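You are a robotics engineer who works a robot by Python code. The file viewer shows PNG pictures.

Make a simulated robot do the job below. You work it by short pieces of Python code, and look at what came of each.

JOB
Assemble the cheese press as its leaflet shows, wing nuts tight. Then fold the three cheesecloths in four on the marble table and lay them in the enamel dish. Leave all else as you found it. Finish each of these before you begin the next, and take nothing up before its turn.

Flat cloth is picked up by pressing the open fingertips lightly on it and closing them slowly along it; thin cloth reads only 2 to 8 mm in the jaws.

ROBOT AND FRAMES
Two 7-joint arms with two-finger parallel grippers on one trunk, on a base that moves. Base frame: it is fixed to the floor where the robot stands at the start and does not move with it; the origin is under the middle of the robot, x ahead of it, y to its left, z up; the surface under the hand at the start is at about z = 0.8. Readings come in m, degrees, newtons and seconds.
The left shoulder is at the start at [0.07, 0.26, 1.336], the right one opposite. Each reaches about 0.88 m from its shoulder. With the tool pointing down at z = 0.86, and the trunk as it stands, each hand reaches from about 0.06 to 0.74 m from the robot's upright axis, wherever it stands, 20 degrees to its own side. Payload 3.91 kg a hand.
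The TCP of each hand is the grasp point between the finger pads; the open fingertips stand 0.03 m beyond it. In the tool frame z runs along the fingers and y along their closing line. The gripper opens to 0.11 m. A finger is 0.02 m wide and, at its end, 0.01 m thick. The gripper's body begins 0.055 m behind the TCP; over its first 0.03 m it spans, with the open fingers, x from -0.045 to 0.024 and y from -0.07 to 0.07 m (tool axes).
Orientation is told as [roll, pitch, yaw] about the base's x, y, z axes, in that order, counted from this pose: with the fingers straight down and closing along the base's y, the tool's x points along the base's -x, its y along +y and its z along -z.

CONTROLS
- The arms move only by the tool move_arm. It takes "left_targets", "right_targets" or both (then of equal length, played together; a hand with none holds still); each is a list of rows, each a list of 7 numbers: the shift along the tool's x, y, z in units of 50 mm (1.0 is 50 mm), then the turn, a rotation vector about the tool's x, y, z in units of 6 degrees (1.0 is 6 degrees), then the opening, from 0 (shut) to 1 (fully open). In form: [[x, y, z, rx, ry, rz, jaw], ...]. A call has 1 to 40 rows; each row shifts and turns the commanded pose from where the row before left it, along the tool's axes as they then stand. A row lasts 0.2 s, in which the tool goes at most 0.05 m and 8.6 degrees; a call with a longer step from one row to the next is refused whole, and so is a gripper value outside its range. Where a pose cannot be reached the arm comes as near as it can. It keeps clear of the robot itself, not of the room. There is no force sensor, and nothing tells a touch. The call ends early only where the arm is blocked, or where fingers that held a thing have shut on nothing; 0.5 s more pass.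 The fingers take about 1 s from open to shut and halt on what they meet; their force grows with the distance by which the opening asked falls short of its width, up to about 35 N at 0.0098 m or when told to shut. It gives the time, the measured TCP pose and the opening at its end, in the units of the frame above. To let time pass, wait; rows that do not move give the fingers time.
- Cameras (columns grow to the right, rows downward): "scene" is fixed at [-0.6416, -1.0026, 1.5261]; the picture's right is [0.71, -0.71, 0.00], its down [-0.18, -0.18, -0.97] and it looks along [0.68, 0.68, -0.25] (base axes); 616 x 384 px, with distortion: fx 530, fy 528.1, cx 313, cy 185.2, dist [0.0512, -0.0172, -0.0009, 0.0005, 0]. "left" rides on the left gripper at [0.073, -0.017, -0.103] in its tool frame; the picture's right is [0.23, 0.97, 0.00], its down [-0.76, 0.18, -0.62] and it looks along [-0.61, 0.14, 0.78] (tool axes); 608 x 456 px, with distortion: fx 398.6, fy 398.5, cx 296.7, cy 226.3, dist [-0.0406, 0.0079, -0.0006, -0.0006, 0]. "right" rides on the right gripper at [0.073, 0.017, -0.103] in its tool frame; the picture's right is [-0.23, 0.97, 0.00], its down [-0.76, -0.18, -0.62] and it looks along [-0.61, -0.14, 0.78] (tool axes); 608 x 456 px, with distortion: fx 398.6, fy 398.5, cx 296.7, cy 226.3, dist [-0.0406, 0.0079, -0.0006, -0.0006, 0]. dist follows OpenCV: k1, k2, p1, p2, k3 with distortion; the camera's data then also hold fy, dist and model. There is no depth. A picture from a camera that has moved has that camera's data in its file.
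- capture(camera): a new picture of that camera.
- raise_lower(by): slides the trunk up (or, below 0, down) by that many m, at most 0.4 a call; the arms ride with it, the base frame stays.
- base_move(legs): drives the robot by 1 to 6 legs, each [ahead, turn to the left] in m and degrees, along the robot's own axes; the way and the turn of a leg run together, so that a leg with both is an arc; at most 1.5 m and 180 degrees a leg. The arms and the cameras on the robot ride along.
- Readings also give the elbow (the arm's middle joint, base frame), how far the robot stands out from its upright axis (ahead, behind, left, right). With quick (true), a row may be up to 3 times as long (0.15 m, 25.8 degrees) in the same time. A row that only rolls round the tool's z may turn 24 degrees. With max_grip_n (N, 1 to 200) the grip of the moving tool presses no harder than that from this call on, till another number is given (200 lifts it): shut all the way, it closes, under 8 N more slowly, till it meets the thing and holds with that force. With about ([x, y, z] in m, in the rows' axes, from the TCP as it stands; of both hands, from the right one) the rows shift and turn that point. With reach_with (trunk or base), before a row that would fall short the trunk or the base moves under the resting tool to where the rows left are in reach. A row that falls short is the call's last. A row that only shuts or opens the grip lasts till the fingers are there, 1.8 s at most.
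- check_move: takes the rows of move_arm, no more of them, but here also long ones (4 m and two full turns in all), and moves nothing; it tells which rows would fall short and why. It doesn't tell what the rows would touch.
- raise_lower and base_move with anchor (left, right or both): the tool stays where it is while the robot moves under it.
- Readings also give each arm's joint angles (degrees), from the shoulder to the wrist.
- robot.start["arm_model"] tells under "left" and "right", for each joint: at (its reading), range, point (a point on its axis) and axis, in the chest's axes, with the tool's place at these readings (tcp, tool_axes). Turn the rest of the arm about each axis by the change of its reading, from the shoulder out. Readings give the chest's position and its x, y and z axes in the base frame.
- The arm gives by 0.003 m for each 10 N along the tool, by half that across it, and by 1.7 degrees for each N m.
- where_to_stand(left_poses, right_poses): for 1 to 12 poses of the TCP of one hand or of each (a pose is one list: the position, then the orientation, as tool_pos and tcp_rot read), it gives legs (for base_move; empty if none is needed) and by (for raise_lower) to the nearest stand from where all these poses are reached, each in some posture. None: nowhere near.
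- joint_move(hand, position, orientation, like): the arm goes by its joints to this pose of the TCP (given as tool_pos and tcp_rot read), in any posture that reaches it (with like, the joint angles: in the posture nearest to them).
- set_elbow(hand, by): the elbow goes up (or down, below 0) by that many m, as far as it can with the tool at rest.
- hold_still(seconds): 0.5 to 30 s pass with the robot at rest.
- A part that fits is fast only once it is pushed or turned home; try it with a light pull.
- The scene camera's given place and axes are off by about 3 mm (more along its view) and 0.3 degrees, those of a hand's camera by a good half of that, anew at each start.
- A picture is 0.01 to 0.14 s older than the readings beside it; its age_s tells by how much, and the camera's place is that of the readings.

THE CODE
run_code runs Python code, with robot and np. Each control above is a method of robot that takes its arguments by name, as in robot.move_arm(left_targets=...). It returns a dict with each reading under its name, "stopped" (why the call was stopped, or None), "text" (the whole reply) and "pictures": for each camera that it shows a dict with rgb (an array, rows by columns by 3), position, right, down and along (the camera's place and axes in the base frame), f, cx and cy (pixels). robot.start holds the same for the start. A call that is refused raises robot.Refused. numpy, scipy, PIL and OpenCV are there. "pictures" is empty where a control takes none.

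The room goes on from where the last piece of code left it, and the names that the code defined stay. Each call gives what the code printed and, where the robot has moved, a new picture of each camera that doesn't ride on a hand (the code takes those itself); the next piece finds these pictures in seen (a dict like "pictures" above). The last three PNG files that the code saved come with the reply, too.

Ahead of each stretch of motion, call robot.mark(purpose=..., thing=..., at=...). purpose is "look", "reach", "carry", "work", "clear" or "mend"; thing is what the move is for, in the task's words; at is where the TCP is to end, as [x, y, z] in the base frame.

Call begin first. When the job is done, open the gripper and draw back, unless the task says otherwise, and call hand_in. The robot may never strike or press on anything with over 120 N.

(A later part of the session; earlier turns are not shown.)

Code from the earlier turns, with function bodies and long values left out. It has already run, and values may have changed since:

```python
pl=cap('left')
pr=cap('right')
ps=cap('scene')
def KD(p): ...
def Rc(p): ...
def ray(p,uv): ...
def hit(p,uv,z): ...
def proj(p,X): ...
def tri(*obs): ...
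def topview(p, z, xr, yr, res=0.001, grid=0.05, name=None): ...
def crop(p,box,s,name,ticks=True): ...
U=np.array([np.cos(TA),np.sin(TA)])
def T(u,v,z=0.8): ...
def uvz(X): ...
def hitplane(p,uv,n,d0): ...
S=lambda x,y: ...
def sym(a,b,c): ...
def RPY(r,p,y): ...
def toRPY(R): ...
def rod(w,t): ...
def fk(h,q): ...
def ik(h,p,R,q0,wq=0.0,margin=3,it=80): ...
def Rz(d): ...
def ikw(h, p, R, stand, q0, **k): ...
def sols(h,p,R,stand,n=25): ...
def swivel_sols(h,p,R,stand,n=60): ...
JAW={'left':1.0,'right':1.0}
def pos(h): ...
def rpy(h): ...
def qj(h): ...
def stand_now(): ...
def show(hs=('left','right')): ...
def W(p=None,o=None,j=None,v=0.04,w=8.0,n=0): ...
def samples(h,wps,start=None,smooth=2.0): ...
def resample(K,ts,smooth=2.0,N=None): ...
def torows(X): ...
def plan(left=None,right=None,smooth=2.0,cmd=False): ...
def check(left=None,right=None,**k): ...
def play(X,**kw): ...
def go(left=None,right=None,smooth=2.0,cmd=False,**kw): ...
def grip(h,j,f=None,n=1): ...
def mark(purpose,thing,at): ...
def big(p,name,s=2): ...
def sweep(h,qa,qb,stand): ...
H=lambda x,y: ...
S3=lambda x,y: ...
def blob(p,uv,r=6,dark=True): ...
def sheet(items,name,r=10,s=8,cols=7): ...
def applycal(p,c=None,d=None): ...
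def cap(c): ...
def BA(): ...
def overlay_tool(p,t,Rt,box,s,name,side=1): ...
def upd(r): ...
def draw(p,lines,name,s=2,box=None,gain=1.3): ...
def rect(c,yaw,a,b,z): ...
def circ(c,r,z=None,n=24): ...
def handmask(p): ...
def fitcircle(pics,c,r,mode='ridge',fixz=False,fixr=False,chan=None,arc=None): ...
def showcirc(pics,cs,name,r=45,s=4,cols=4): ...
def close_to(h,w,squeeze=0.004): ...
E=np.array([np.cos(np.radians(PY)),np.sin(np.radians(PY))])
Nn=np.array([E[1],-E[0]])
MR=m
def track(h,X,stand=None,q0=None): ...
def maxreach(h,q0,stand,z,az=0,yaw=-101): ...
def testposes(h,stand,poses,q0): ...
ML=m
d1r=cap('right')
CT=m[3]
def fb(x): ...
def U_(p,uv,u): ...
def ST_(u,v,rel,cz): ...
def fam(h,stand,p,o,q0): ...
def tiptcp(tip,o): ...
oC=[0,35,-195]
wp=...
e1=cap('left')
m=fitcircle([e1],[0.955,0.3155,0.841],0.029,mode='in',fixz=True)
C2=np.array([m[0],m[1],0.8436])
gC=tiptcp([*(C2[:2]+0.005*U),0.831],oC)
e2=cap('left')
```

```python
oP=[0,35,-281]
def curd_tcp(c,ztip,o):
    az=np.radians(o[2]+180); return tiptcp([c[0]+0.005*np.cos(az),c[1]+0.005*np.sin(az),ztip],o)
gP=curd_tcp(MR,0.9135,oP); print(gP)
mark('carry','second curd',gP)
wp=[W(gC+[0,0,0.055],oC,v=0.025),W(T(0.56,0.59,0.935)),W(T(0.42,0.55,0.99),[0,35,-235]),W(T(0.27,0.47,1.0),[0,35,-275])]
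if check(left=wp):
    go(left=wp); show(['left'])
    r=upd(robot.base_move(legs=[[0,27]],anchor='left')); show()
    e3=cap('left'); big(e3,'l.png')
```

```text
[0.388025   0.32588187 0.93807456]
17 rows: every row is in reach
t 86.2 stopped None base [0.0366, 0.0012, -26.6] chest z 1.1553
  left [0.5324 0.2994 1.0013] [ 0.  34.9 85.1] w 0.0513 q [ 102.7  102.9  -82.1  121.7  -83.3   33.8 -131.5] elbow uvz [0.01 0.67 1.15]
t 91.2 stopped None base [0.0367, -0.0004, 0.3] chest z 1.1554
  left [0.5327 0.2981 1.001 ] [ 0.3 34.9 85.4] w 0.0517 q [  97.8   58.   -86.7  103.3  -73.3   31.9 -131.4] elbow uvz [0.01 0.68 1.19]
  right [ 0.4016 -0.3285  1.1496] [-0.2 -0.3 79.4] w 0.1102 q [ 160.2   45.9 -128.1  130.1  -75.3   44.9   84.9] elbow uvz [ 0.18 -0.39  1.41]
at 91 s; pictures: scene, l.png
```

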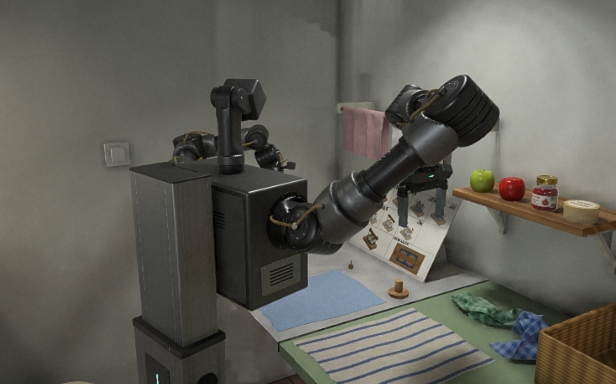

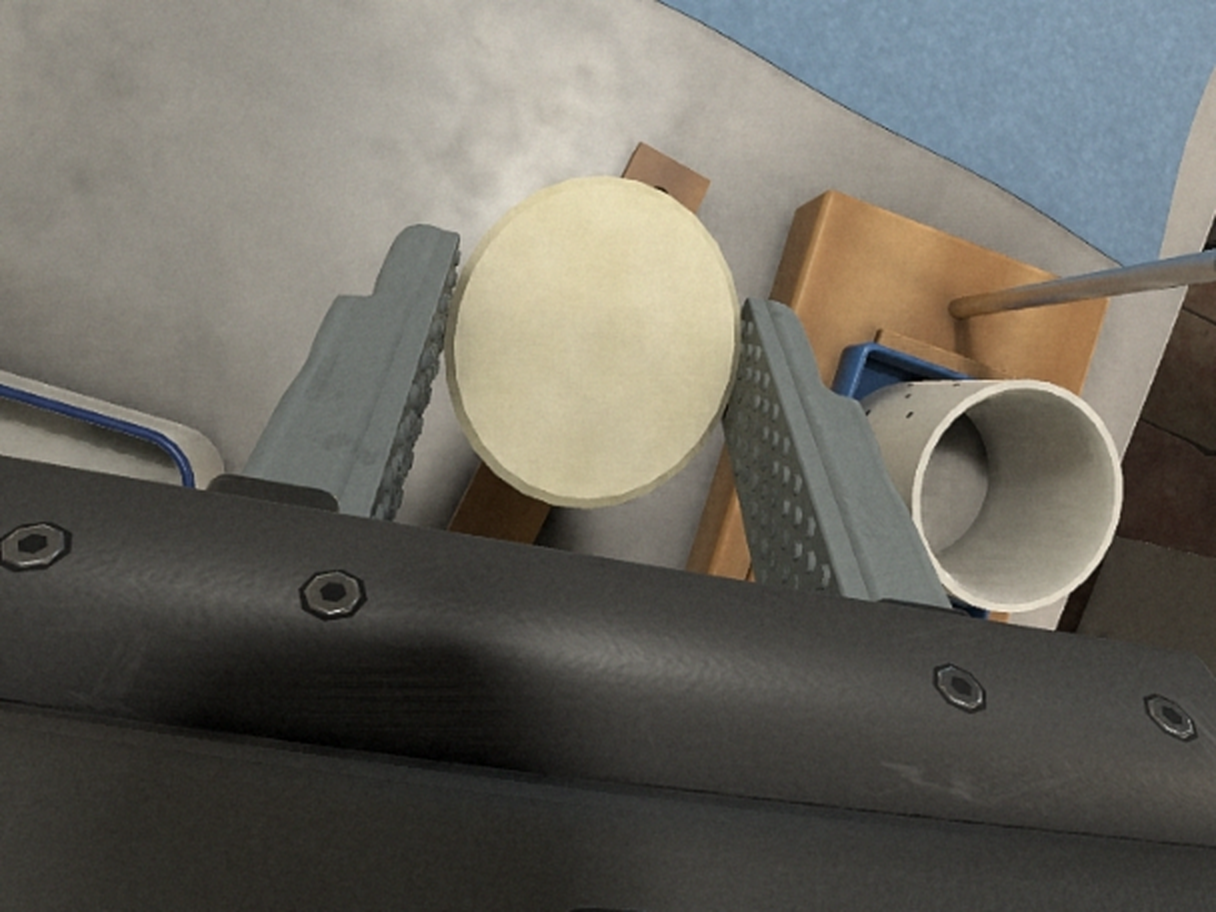

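```python
m=fitcircle([e3],MR[:3],MR[3],fixz=True,fixr=True); print('mould now',(m[:2]-MR[:2]).round(4))
wp=[W(gP+[0.04,-0.008,0.05],oP,v=0.035),W(gP+[0,0,0.036],v=0.02)]
if check(left=wp+[W(gP)]): go(left=wp)
show(['left']); e4=cap('left')
zt=pos('left')[2]-(gC[2]-0.841)
ends=[hit(e4,H(*q),zt) for q in ((604,176),(586,508),(446,338),(740,342))]
print(np.round(ends,4),'centre-MR',(np.mean(ends,0)[:2]-MR[:2]).round(4),np.linalg.norm(ends[0]-ends[1]),np.linalg.norm(ends[2]-ends[3]))
_=draw(e4,[(circ(ML[:3],ML[3]),(0,255,0)),(circ(MR[:3],MR[3]),(0,255,0)),(circ([*MR[:2],zt],0.03),(255,0,0))],'l.png',s=3,box=(120,0,540,300),gain=1)
```

```text
mould now [ 0.0004 -0.0015]
9 rows: every row is in reach
t 93.1 stopped None base [0.0367, -0.0004, 0.3] chest z 1.1555
  left [0.3878 0.3257 0.9744] [ 0.  34.9 79. ] w 0.0513 q [  97.5   77.1  -88.1  130.9  -69.1   31.6 -128.5] elbow uvz [-0.12  0.7   1.17]
[[0.385  0.2861 0.9598]
 [0.3883 0.3439 0.9598]
 [0.4123 0.3141 0.9598]
 [0.3604 0.3144 0.9598]] centre-MR [0.0008 0.0007] 0.057902820818933866 0.05193852368656122
at 93 s; pictures: scene, l.png
```

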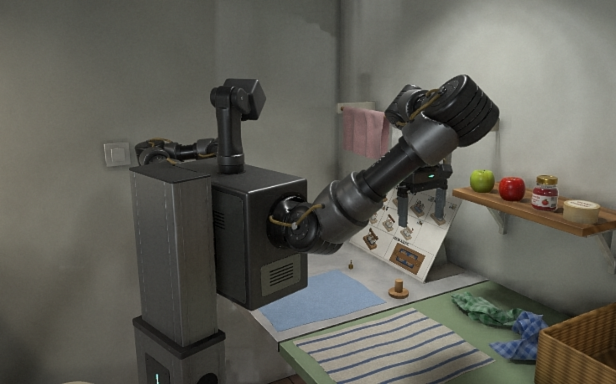

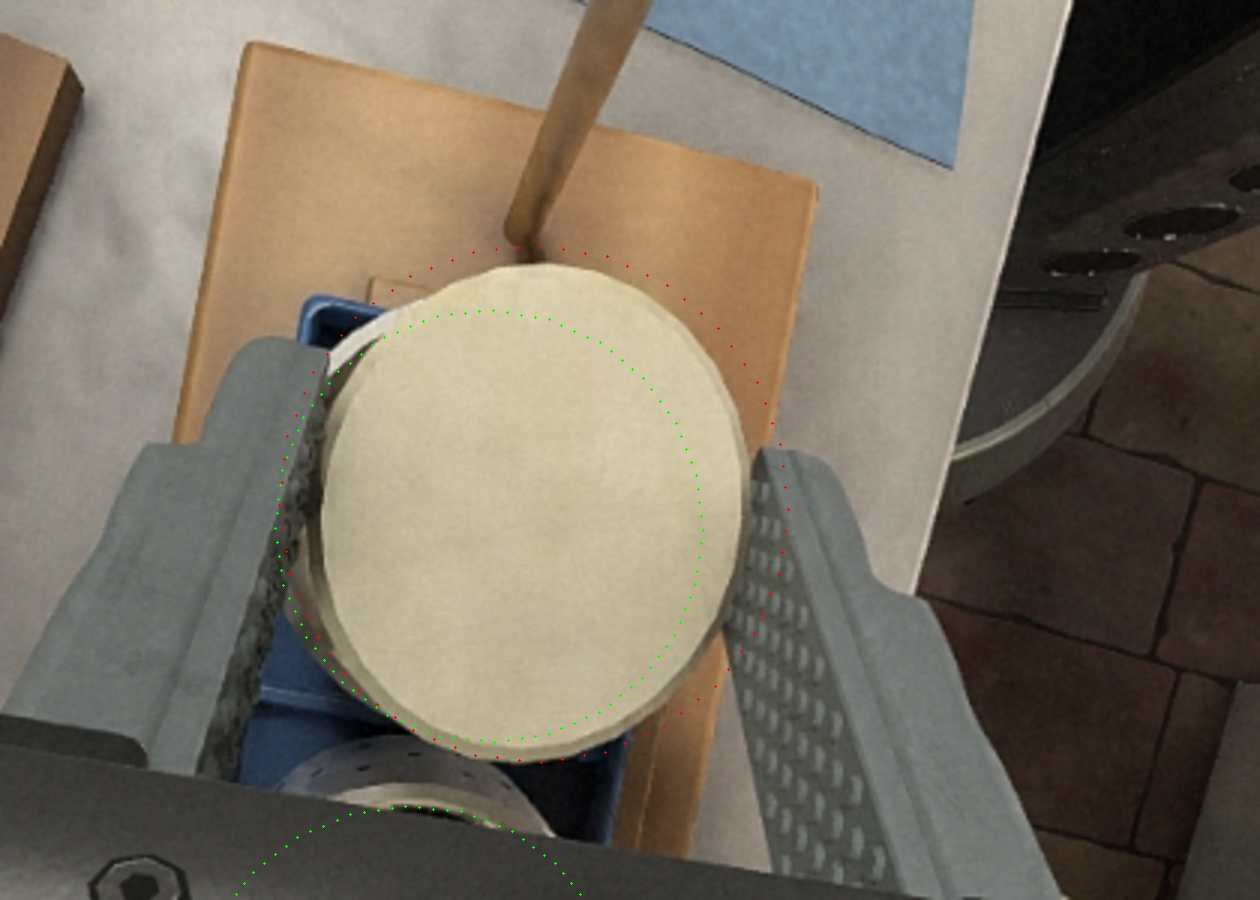

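```python
g=gP-np.r_[0.003*E,0]-np.r_[0.0003*Nn,0]
go(left=[W(g+[0,0,0.031],oP,v=0.006),W(g+[0,0,0.001],v=0.012)]); show(['left'])
mark('clear','second curd',g+[0.05,0,0.06])
r=upd(robot.move_arm(left_targets=[[0,0,0,0,0,0,j] for j in (0.50,0.535,0.57,0.70)])); JAW['left']=0.70
go(left=[W(g+[0,0,0.05],v=0.025)])
e5=cap('left'); show(['left'])
m=fitcircle([e5],[*(MR[:2]-0.002*E),MR[2]],MR[3],fixz=True,fixr=True); print('mould now',(m[:2]-MR[:2]).round(4))
_=draw(e5,[(circ(m[:3],m[3]),(0,255,0)),(circ([*m[:2],0.887],CT),(255,0,0))],'l.png',s=3,box=(120,0,540,300),gain=1)
```

```text
t 94.6 stopped None base [0.0367, -0.0004, 0.3] chest z 1.1556
  left [0.3879 0.3228 0.9391] [ 0.1 35.  79.1] w 0.0517 q [  92.2   76.7  -90.3  130.2  -65.6   26.5 -131.3] elbow uvz [-0.11  0.7   1.16]
t 97.0 stopped None base [0.0367, -0.0004, 0.3] chest z 1.1555
  left [0.3866 0.3234 0.9887] [ 0.  34.9 79. ] w 0.0765 q [  97.9   76.9  -85.2  131.5  -70.5   33.5 -126.7] elbow uvz [-0.11  0.7   1.17]
mould now [ 0.0002 -0.0027]
at 97 s; pictures: scene, l.png
```

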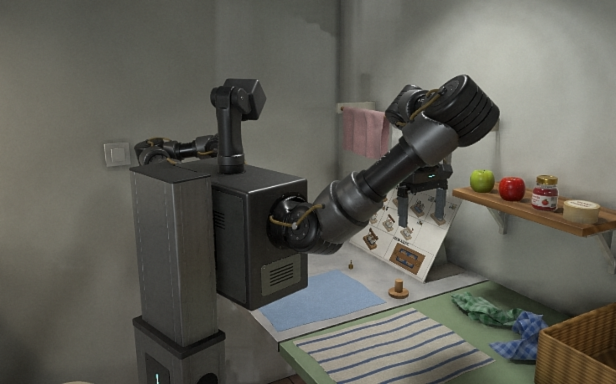

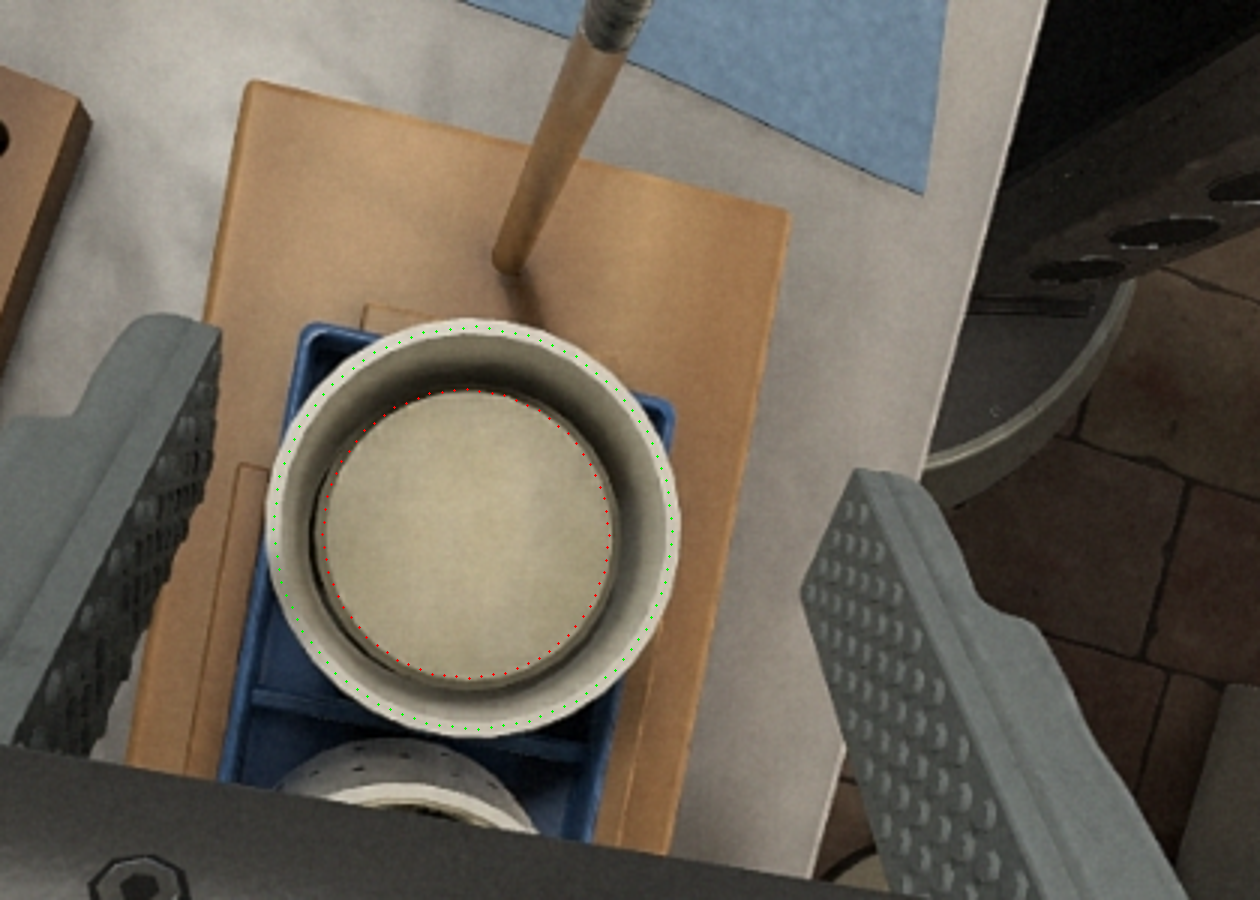

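```python
MR2=m.copy()
print('knob top',tri((pr,H(554,165)),(d1r,H(454,448)),(ps,S3(657,571))))
KT=fitcircle([pr,d1r],[0.583,-0.139,0.85],0.011,mode='in'); print(KT.round(4))
D1=fitcircle([pr,d1r],[KT[0],KT[1],0.811],0.030,mode='in',chan=[1,0,-1]); print(D1.round(4))
showcirc([pr,d1r,ps],[KT,D1,[*D1[:2],0.8,D1[3]]],'l.png',r=28,s=7)
D2=fitcircle([pl,e1,e2],[1.022,0.425,D1[2]],D1[3],mode='in',chan=[1,0,-1],fixz=True,fixr=True); print(D2.round(4),uvz(D2[:3]))
showcirc([pl,e1,e2,ps],[D2,[*D2[:2],KT[2],KT[3]],[*D2[:2],0.8,D1[3]]],'r.png',r=80,s=2)
```

```text
knob top (array([ 0.5844, -0.1414,  0.8481]), [0.0018, 0.0008, 0.0022])
[ 0.5848 -0.1407  0.8442  0.0105]
[ 0.585  -0.1409  0.8097  0.0305]
[1.0191 0.4263 0.8097 0.0305] [0.7072 0.7189 0.8097]
at 97 s; pictures: l.png, r.png
```

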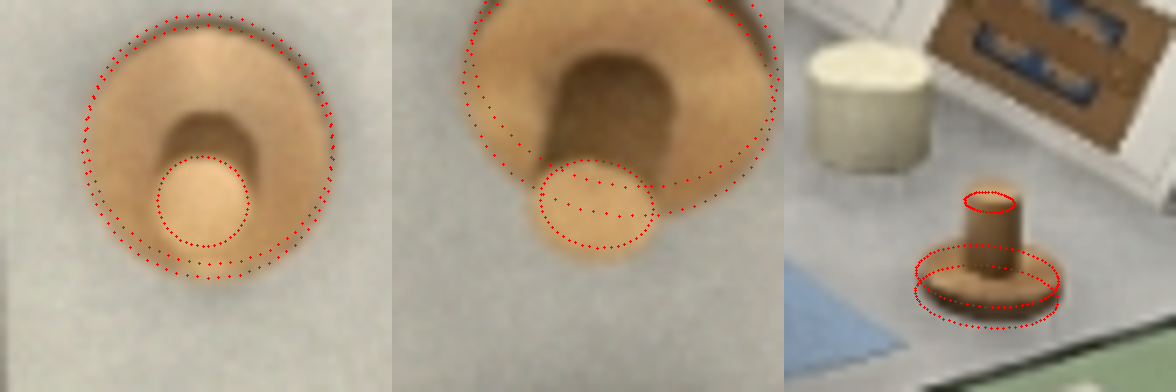

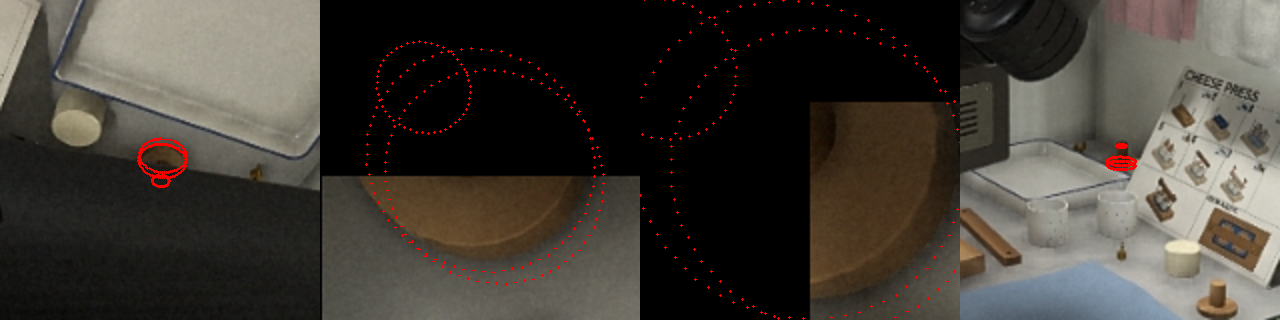

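```python
oF=[0,22,79-360]
def knob_tcp(c,ztip,o,d=0.003):
    az=np.radians(o[2]+180); return tiptcp([c[0]+d*np.cos(az),c[1]+d*np.sin(az),ztip],o)
gF=knob_tcp(D1,0.829,oF); print(gF)
wp=[W(pos('left')+np.r_[0.09*Nn,0],[0,33,79-360]),W(gF+[0,0.02,0.09],oF,j=0.5),W(gF+[0,0.015,0.06],v=0.025)]
ok=check(left=wp+[W(gF),W(gF+[0,0,0.07]),W([0.5,0.37,0.99]),W(knob_tcp(ML,0.965,oF)),W(knob_tcp(ML,0.916,oF))])
X=plan(left=wp)
for a in track('left',X['left'][::2]): print(a[0].round(0),round(a[1],4),uvz(a[2][3]).round(2),uvz(a[2][4]).round(2))
if ok:
    mark('reach','first follower',gF); go(left=wp); show(['left'])
    f1=cap('left'); big(f1,'l.png')
```

```text
[ 0.5865991  -0.13278656  0.85681552]
37 rows: every row is in reach
[  98.   77.  -85.  131.  -71.   33. -127.] 0.0 [-0.12  0.7   1.17] [0.08 0.58 1.21]
[  98.   71.  -86.  125.  -72.   32. -129.] 0.0 [-0.08  0.7   1.18] [0.12 0.58 1.21]
[  97.   60.  -87.  116.  -72.   29. -128.] 0.0001 [-0.01  0.68  1.18] [0.19 0.55 1.22]
[  96.   49.  -87.  115.  -69.   23. -119.] 0.0002 [0.06 0.65 1.19] [0.23 0.49 1.21]
[  95.   37.  -87.  111.  -68.   19. -112.] 0.0002 [0.12 0.6  1.19] [0.27 0.42 1.21]
[  95.   25.  -88.  103.  -68.   16. -109.] 0.0001 [0.18 0.54 1.19] [0.31 0.35 1.2 ]
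[  96.   13.  -90.   90.  -68.   15. -109.] 0.0002 [0.22 0.47 1.19] [0.35 0.28 1.2 ]
[  97.   -1.  -93.   74.  -67.   17. -112.] 0.0 [0.24 0.39 1.2 ] [0.39 0.2  1.2 ]
[  95.   -7.  -96.   65.  -66.   18. -115.] 0.0001 [0.25 0.35 1.18] [0.4  0.17 1.17]
t 100.9 stopped None base [0.0367, -0.0004, 0.3] chest z 1.155
  left [ 0.587  -0.1182  0.9176] [ 0.  22.4 79.2] w 0.0564 q [  95.    -7.1  -97.8   65.2  -63.8   18.1 -114. ] elbow uvz [0.25 0.35 1.18]
at 101 s; pictures: scene, l.png
```

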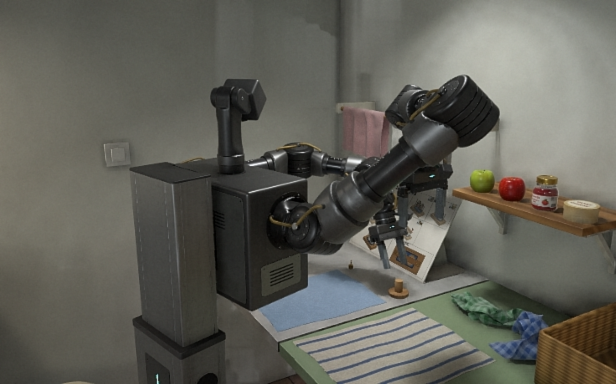

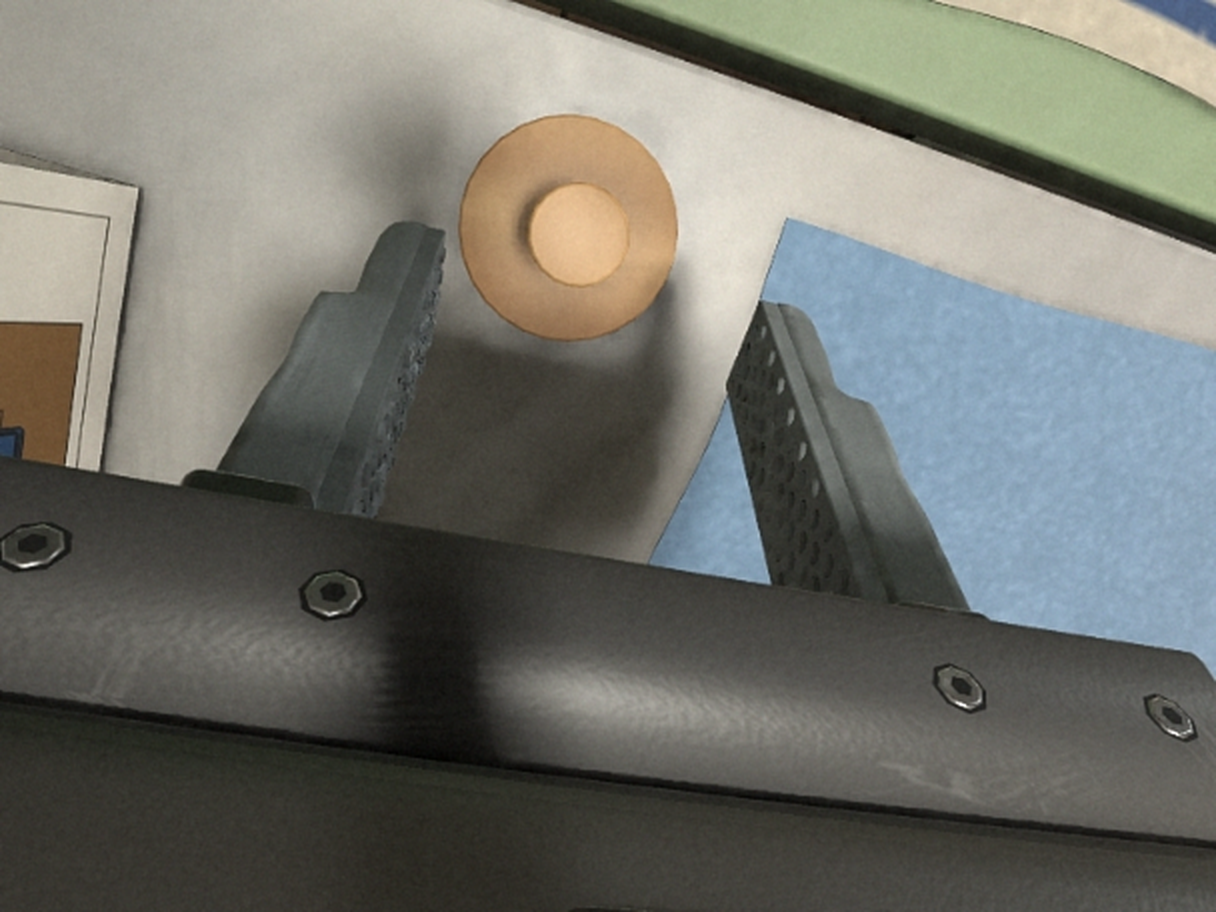

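```python
Dm=fitcircle([f1],[*D1[:2],0.810],0.031,mode='in',chan=[1,0,-1],fixz=True); print(Dm.round(4))
Km=fitcircle([f1],[*Dm[:2],0.849],0.0115,mode='in',fixz=True); print(Km.round(4))
gF=knob_tcp(Dm,0.829,oF)
go(left=[W(gF,oF,v=0.025)]); w=close_to('left',0.0235,0.005); show(['left'])
f2=cap('left'); tF=pos('left')
mark('carry','first follower',knob_tcp(ML,0.916,oF))
if w>0.02:
    wp=[W(gF+[0,0.005,0.06],oF,v=0.03),W(knob_tcp(ML[:2]+0.12*Nn-0.02*E,0.965,oF)),W(knob_tcp(ML[:2]-0.002*E,0.965,oF),v=0.035),W(knob_tcp(ML[:2]-0.002*E,0.945,oF),v=0.015)]
    if check(left=wp): go(left=wp)
show(['left']); f3=cap('left'); dzz=pos('left')[2]-tF[2]
c=pos('left')[:2]-(gF[:2]-Dm[:2])
m=fitcircle([f3],[*c,0.810+dzz],Dm[3],mode='in',chan=[1,0,-1],fixz=True,fixr=True); print('disc-ML',(m[:2]-ML[:2]).round(4))
m2=fitcircle([f3],[*(ML[:2]-0.002*E),ML[2]],ML[3],fixz=True,fixr=True); print('mould-ML',(m2[:2]-ML[:2]).round(4))
_=draw(f3,[(circ(m[:3],m[3]),(255,0,0)),(circ(m2[:3],m2[3]),(0,255,0))],'l.png',s=4,box=(160,0,460,250),gain=1)
```

```text
[ 0.5857 -0.1426  0.81    0.0305]
[ 0.5861 -0.1427  0.849   0.0111]
grip left 0.0228 None
t 104.4 stopped None base [0.0367, -0.0004, 0.3] chest z 1.155
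  left [ 0.5874 -0.1342  0.8569] [ 0.1 21.8 78.7] w 0.0228 q [  89.7  -11.3 -102.5   58.3  -59.8   17.1 -117.4] elbow uvz [0.25 0.32 1.15]
22 rows: every row is in reach
t 109.2 stopped None base [0.0367, -0.0004, 0.3] chest z 1.155
  left [0.3998 0.3985 0.9728] [ 0.  21.7 79.2] w 0.0228 q [ 125.    76.2 -116.5  125.7  -77.2   27.9 -138.9] elbow uvz [-0.12  0.7   1.21]
disc-ML [-0.0013 -0.0029]
mould-ML [ 0.0001 -0.0023]
at 109 s; pictures: scene, l.png
```

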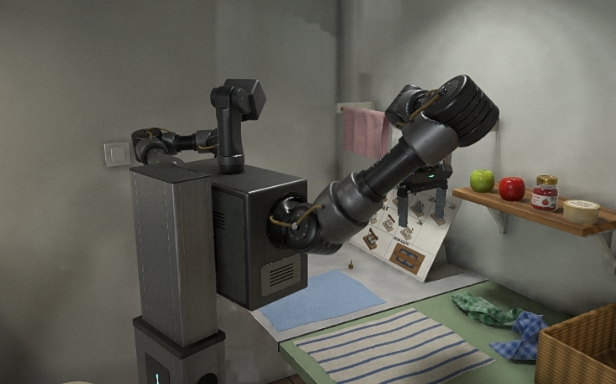

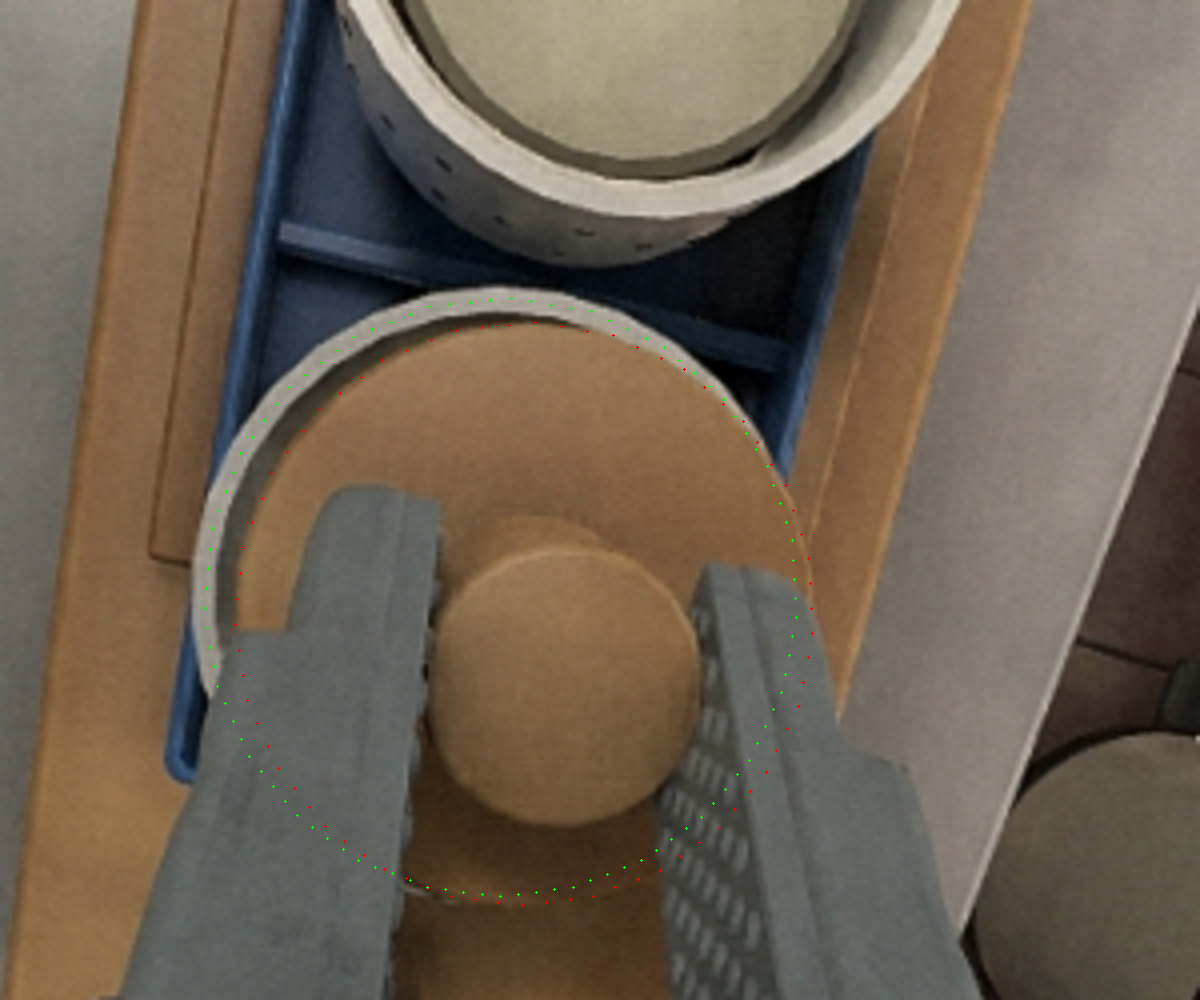

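```python
ML2=m2.copy()
t=pos('left'); d=np.r_[m2[:2]-m[:2],0]; zf=tF[2]+0.0872
go(left=[W(t+d-[0,0,0.005],oF,v=0.005),W([*(t+d)[:2],zf],v=0.010)]); show(['left'])
mark('clear','first follower',t+[0.05,0,0.04])
grip('left',0.42)
go(left=[W(t+d+[0,0,0.03],v=0.025)]); show(['left'])
f4=cap('left')
_=draw(f4,[(circ([*ML2[:2],0.897],Dm[3]),(255,0,0)),(circ([*ML2[:2],0.936],Km[3]),(255,0,0)),(circ(m2[:3],m2[3]),(0,255,0))],'l.png',s=4,box=(160,0,460,250),gain=1)
big(f3,'r.png')
```

```text
t 110.8 stopped None base [0.0367, -0.0004, 0.3] chest z 1.155
  left [0.4014 0.3986 0.9442] [-0.2 22.3 79.1] w 0.0228 q [ 120.4   76.7 -117.8  124.8  -73.6   24.3 -140.7] elbow uvz [-0.12  0.7   1.2 ]
t 113.1 stopped None base [0.0367, -0.0004, 0.3] chest z 1.1554
  left [0.4015 0.3999 1.0027] [-0.3 22.3 78.6] w 0.0459 q [ 129.7   75.5 -116.1  124.5  -80.2   32.4 -139.4] elbow uvz [-0.13  0.7   1.22]
at 113 s; pictures: scene, l.png, r.png
```

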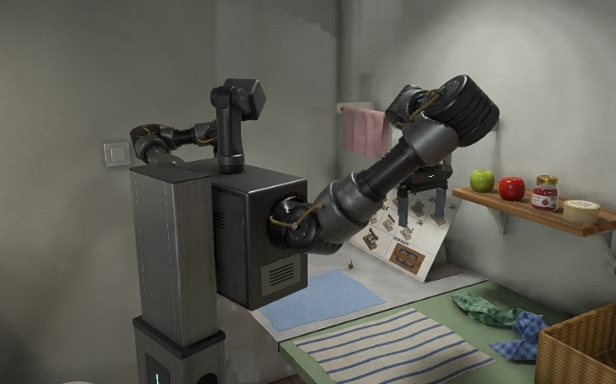

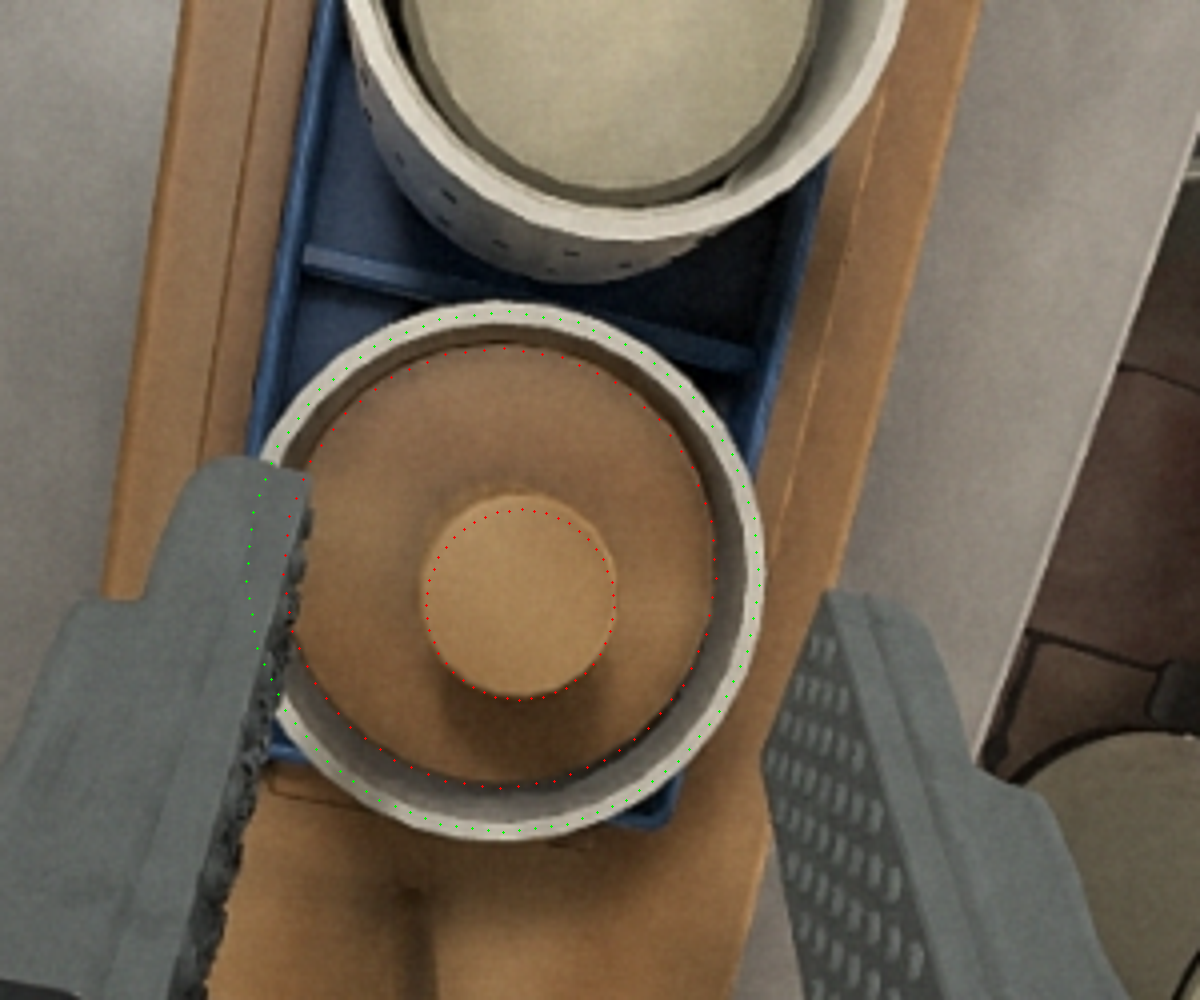

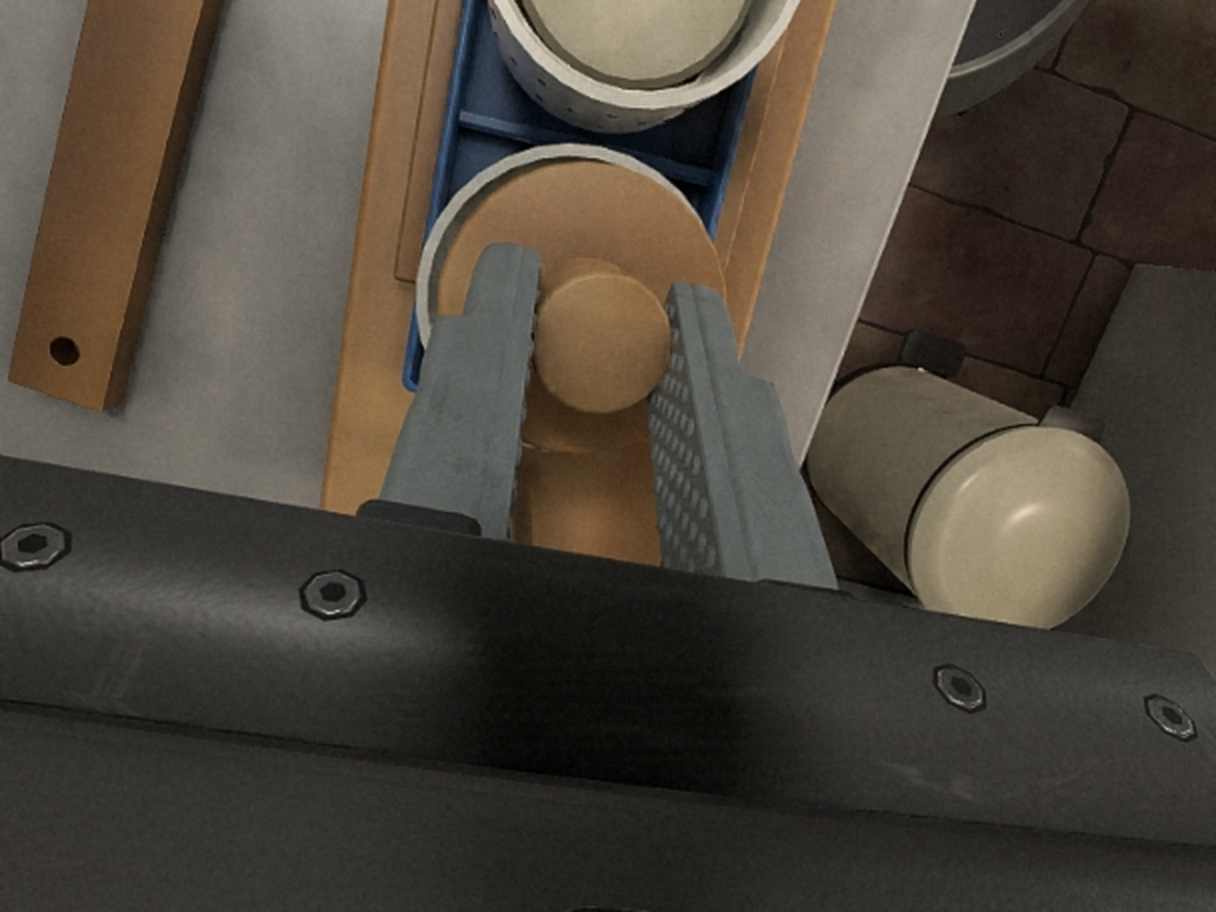

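```python
print('pedal',[uvz(hit(f3,H(*q),0.03)) for q in ((905,335),(903,362),(968,347),(950,375))],'bin foot',[uvz(hit(f3,H(*q),0.0)) for q in ((880,367),(830,395),(808,450))],'cabinet',uvz(hit(f3,H(1135,265),0)))
D2=np.array([1.0215,0.4275,0.81]); oD=[0,35,-190]
gD=knob_tcp(D2,0.833,oD,0.005); print(uvz(gD))
sn=stand_now(); stt=(sn[0]+0.105,sn[1],-28,sn[3]); print(uvz([*stt[:2],0]))
for p in (gD,gD+[0,0,0.05],gD-0.085*RPY(*oD)[:,2]): print(fam('left',stt,p,oD,[95,55,-125,50,-35,10,-70]))
```

```text
pedal [array([-0.4211,  0.5233,  0.03  ]), array([-0.4335,  0.5596,  0.03  ]), array([-0.5184,  0.5132,  0.03  ]), array([-0.5092,  0.5578,  0.03  ])] bin foot [array([-0.4187,  0.5774,  0.    ]), array([-0.3615,  0.6364,  0.    ]), array([-0.36  ,  0.7236,  0.    ])] cabinet [-0.7357  0.3315  0.    ]
[0.697  0.7195 0.8576]
[-0.0273  0.0807  0.    ]
ok [94, 69, -126, 50, -29, 15, -75] elbow [0.33 0.62 1.15] J5 [0.54 0.69 1.07]
ok [104, 70, -127, 52, -38, 14, -79] elbow [0.32 0.62 1.17] J5 [0.54 0.69 1.12]
ok [115, 80, -126, 68, -46, 4, -82] elbow [0.27 0.66 1.18] J5 [0.5  0.7  1.15]
at 113 s; pictures: none, as the robot has not moved
```

```python
mark('reach','second follower',gD)
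r=upd(robot.base_move(legs=[[0.105,0],[0,-28]])); show()
pre=gD-0.085*RPY(*oD)[:,2]
wp=[W(T(0.45,0.60,1.0),[0,32,-220]),W(T(0.56,0.70,0.965),oD,j=0.5),W(pre,v=0.03)]
ok=check(left=wp+[W(gD),W(gD+[0,0,0.05])])
X=plan(left=wp)
for a in track('left',X['left'][::2]): print(a[0].round(0),round(a[1],4),uvz(a[2][3]).round(2),uvz(a[2][4]).round(2))
```

```text
t 116.0 stopped None base [0.1434, 0.0016, -27.5] chest z 1.1554
  left [0.6508 0.1843 1.0031] [-0.2 22.3 50.8] w 0.0459 q [ 129.6   75.5 -115.9  124.7  -80.2   32.5 -139.2] elbow uvz [0.28 0.65 1.22]
  right [ 0.3105 -0.4593  1.1499] [-0.2 -0.3 51.6] w 0.1102 q [ 160.2   45.9 -128.   130.1  -75.3   45.    84.9] elbow uvz [ 0.04 -0.46  1.41]
24 rows: left hand would fall short: row 5, 6, 7, 8, 9, 10, 11 (row 5: joint 3, 5 at its end (1 is at the shoulder); short by 0.011 m and 4.0 degrees; another posture of the arm reaches the last pose; with reach_with the robot looks for a place from which the rows are in reach)
[ 130.   75. -116.  125.  -80.   32. -139.] 0.0 [0.28 0.65 1.22] [0.42 0.46 1.25]
[ 131.   79. -116.  123.  -82.   31. -136.] 0.0 [0.26 0.66 1.21] [0.41 0.49 1.25]
[ 152.   85. -135.  121.  -83.   29. -129.] 0.0001 [0.22 0.68 1.19] [0.4  0.53 1.25]
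[ 163.   87. -146.  116.  -83.   25. -121.] 0.0215 [0.21 0.68 1.18] [0.4  0.56 1.24]
[ 162.   89. -146.  111.  -83.   21. -113.] 0.0444 [0.21 0.68 1.17] [0.41 0.58 1.23]
[ 107.  102.  -85.  115.  -83.   16. -105.] 0.0 [0.13 0.7  1.14] [0.34 0.63 1.23]
[108. 105. -85. 114. -81.   9. -96.] 0.0 [0.11 0.7  1.14] [0.32 0.65 1.23]
[107. 103. -89. 106. -75.   1. -89.] 0.0001 [0.13 0.7  1.14] [0.35 0.67 1.21]
[105.  98. -94.  93. -67.  -6. -84.] 0.0001 [0.16 0.69 1.15] [0.39 0.69 1.19]
[102.  90. -99.  81. -58.  -5. -83.] 0.0001 [0.21 0.68 1.16] [0.44 0.7  1.17]
[  99.   82. -103.   68.  -52.    0.  -85.] 0.0001 [0.26 0.66 1.16] [0.49 0.7  1.15]
at 116 s; pictures: scene
```

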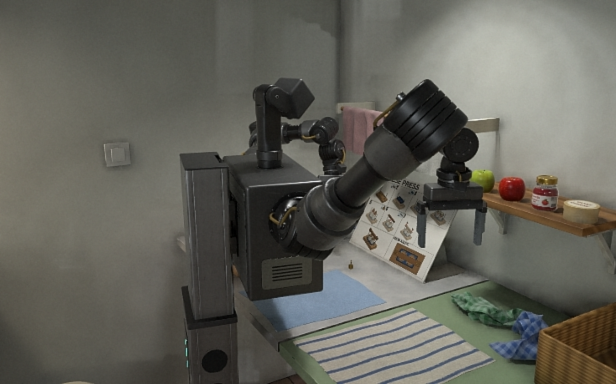

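```python
cands={
'a':[W(T(0.46,0.48,0.92),[0,15,-265]),W(T(0.52,0.60,0.915),[0,20,-205]),W(pre,oD,j=0.5,v=0.03)],
'b':[W(T(0.45,0.46,0.93),[0,28,-270]),W(T(0.55,0.58,0.92),[0,35,-215]),W(pre,oD,j=0.5,v=0.03)],
}
for k,wp in cands.items():
    print(k); check(left=wp+[W(gD),W(gD+[0,0,0.05])])
    X=plan(left=wp)
    for x,a in zip(X['left'][::2],track('left',X['left'][::2])): print(uvz(x).round(2),a[0].round(0),round(a[1],4),uvz(a[2][3]).round(2),uvz(a[2][4]).round(2))
```

```text
a
25 rows: every row is in reach
[0.41 0.39 1.  ] [ 130.   75. -116.  125.  -80.   32. -139.] 0.0 [0.28 0.65 1.22] [0.42 0.46 1.25]
[0.42 0.41 0.99] [ 129.   78. -117.  124.  -80.   28. -135.] 0.0 [0.26 0.66 1.21] [0.42 0.48 1.24]
[0.44 0.44 0.96] [ 127.   82. -119.  121.  -79.   20. -127.] 0.0 [0.25 0.67 1.19] [0.42 0.51 1.21]
[0.45 0.47 0.93] [ 124.   84. -121.  118.  -78.   12. -118.] 0.0 [0.24 0.67 1.18] [0.42 0.53 1.19]
[0.47 0.5  0.92] [ 124.   87. -121.  113.  -77.    8. -109.] 0.0 [0.23 0.68 1.17] [0.43 0.56 1.18]
[0.49 0.53 0.92] [ 124.   89. -121.  109.  -76.    5. -100.] 0.0 [0.21 0.68 1.16] [0.43 0.58 1.17]
[0.5  0.57 0.92] [ 124.   90. -121.  105.  -75.    1.  -90.] 0.0 [0.21 0.68 1.16] [0.43 0.6  1.17]
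[0.52 0.6  0.92] [ 124.   90. -121.  101.  -73.   -3.  -80.] 0.0 [0.21 0.68 1.16] [0.43 0.62 1.17]
[0.56 0.64 0.92] [ 123.   88. -123.   91.  -66.   -3.  -81.] 0.0001 [0.22 0.68 1.16] [0.45 0.65 1.16]
[0.6  0.68 0.92] [ 120.   85. -125.   80.  -56.   -0.  -83.] 0.0001 [0.24 0.67 1.17] [0.47 0.68 1.16]
[0.64 0.71 0.93] [ 116.   80. -126.   69.  -47.    4.  -82.] 0.0001 [0.26 0.66 1.18] [0.49 0.69 1.15]
b
23 rows: every row is in reach
[0.41 0.39 1.  ] [ 130.   75. -116.  125.  -80.   32. -139.] 0.0 [0.28 0.65 1.22] [0.42 0.46 1.25]
[0.42 0.4  0.99] [ 129.   79. -117.  123.  -79.   30. -136.] 0.0 [0.26 0.66 1.21] [0.42 0.48 1.24]
[0.44 0.43 0.96] [ 126.   85. -118.  120.  -76.   24. -130.] 0.0 [0.23 0.67 1.18] [0.41 0.53 1.2 ]
[0.45 0.46 0.93] [ 125.   91. -120.  117.  -71.   18. -123.] 0.0 [0.2  0.68 1.15] [0.4  0.56 1.17]
[0.48 0.49 0.93] [ 124.   94. -120.  113.  -68.   13. -116.] 0.0001 [0.19 0.69 1.14] [0.4  0.59 1.16]
[0.5  0.53 0.92] [ 125.   96. -121.  109.  -64.    8. -107.] 0.0 [0.18 0.69 1.14] [0.4  0.62 1.15]
[0.53 0.56 0.92] [ 124.   96. -122.  105.  -60.    2.  -97.] 0.0 [0.18 0.69 1.13] [0.4  0.63 1.14]
[0.56 0.6  0.92] [ 124.   94. -124.   99.  -55.   -3.  -90.] 0.0 [0.19 0.69 1.14] [0.42 0.65 1.14]
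[0.6  0.64 0.92] [ 123.   89. -126.   88.  -52.   -1.  -87.] 0.0 [0.21 0.68 1.16] [0.45 0.67 1.14]
[0.63 0.69 0.93] [ 120.   83. -128.   75.  -47.    2.  -83.] 0.0001 [0.25 0.67 1.17] [0.48 0.69 1.14]
[0.65 0.72 0.93] [ 117.   79. -129.   68.  -45.    5.  -81.] 0.0 [0.27 0.66 1.18] [0.5  0.7  1.15]
at 116 s; pictures: scene
```

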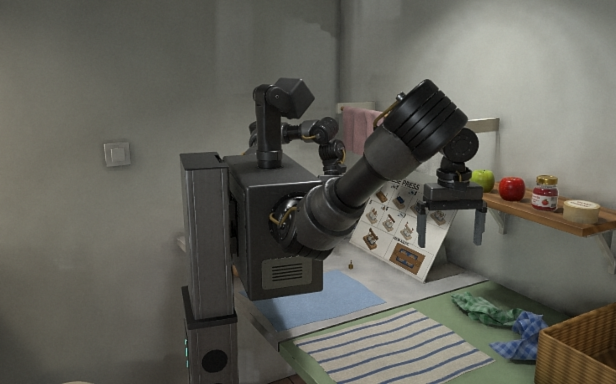

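```python
go(left=cands['a']); show(['left']); g1=cap('left')
Dm2=fitcircle([g1],[*D2[:2],0.810],0.0305,mode='in',chan=[1,0,-1],fixz=True,fixr=True); print(Dm2.round(4),uvz(Dm2[:3]))
Km2=fitcircle([g1],[*Dm2[:2],0.849],0.0115,mode='in',fixz=True); print(Km2.round(4))
_=draw(g1,[(circ(Dm2[:3],Dm2[3]),(255,0,0)),(circ(Km2[:3],Km2[3]),(0,255,0))],'l.png',gain=1.3)
```

```text
t 120.6 stopped None base [0.1434, 0.0016, -27.4] chest z 1.1557
  left [0.9616 0.4388 0.9268] [-1.000e-01  3.490e+01  1.701e+02] w 0.0537 q [ 110.6   80.2 -120.1   67.3  -47.5    3.1  -82.5] elbow uvz [0.27 0.66 1.17]
[1.0242 0.4297 0.81   0.0305] [0.7112 0.7234 0.81  ]
[1.0235 0.4304 0.849  0.0123]
at 121 s; pictures: scene, l.png
```

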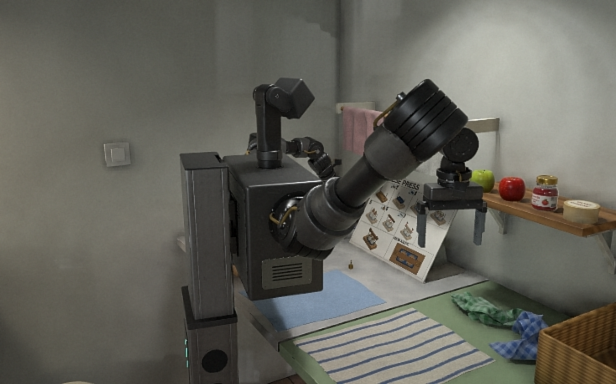

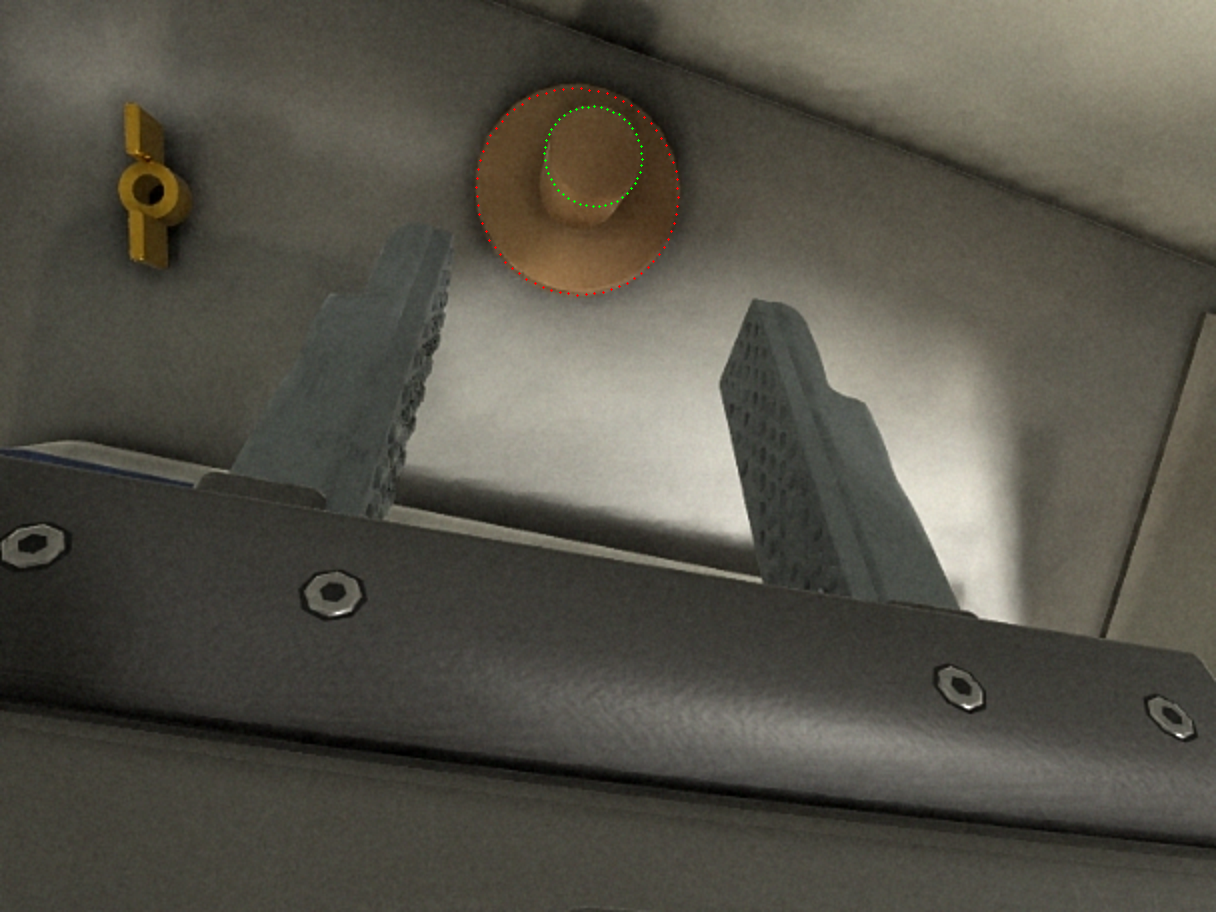

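```python
cD=Dm2[:2]+[0.0003,0.0003]; gD=knob_tcp(cD,0.833,oD,0.005)
go(left=[W(gD,oD,v=0.022)]); w=close_to('left',0.0235,0.005); show(['left']); tD=pos('left')
g2=cap('left'); big(g2,'l.png')
gP=knob_tcp(MR2,0.920,oP,0.005)
mark('carry','second follower',gP)
wp=[W(gD+[0,0,0.055],oD,v=0.025),W(T(0.58,0.67,0.925),[0,35,-200]),W(T(0.42,0.55,0.95),[0,35,-250])]
if w>0.02 and check(left=wp):
    go(left=wp); show(['left'])
```

```text
grip left 0.0228 None
t 124.0 stopped None base [0.1434, 0.0016, -27.4] chest z 1.1557
  left [1.0122 0.4317 0.8575] [  0.4  35.2 169.8] w 0.0228 q [  91.4   67.9 -120.9   47.7  -30.8   15.9  -77.5] elbow uvz [0.33 0.62 1.14]
14 rows: every row is in reach
t 127.2 stopped None base [0.1434, 0.0016, -27.4] chest z 1.1546
  left [0.6982 0.3361 0.9496] [1.000e-01 3.490e+01 1.103e+02] w 0.0228 q [ 105.2  107.9  -94.7  115.1  -71.1   19.  -119.7] elbow uvz [0.1  0.7  1.13]
at 127 s; pictures: scene, l.png
```

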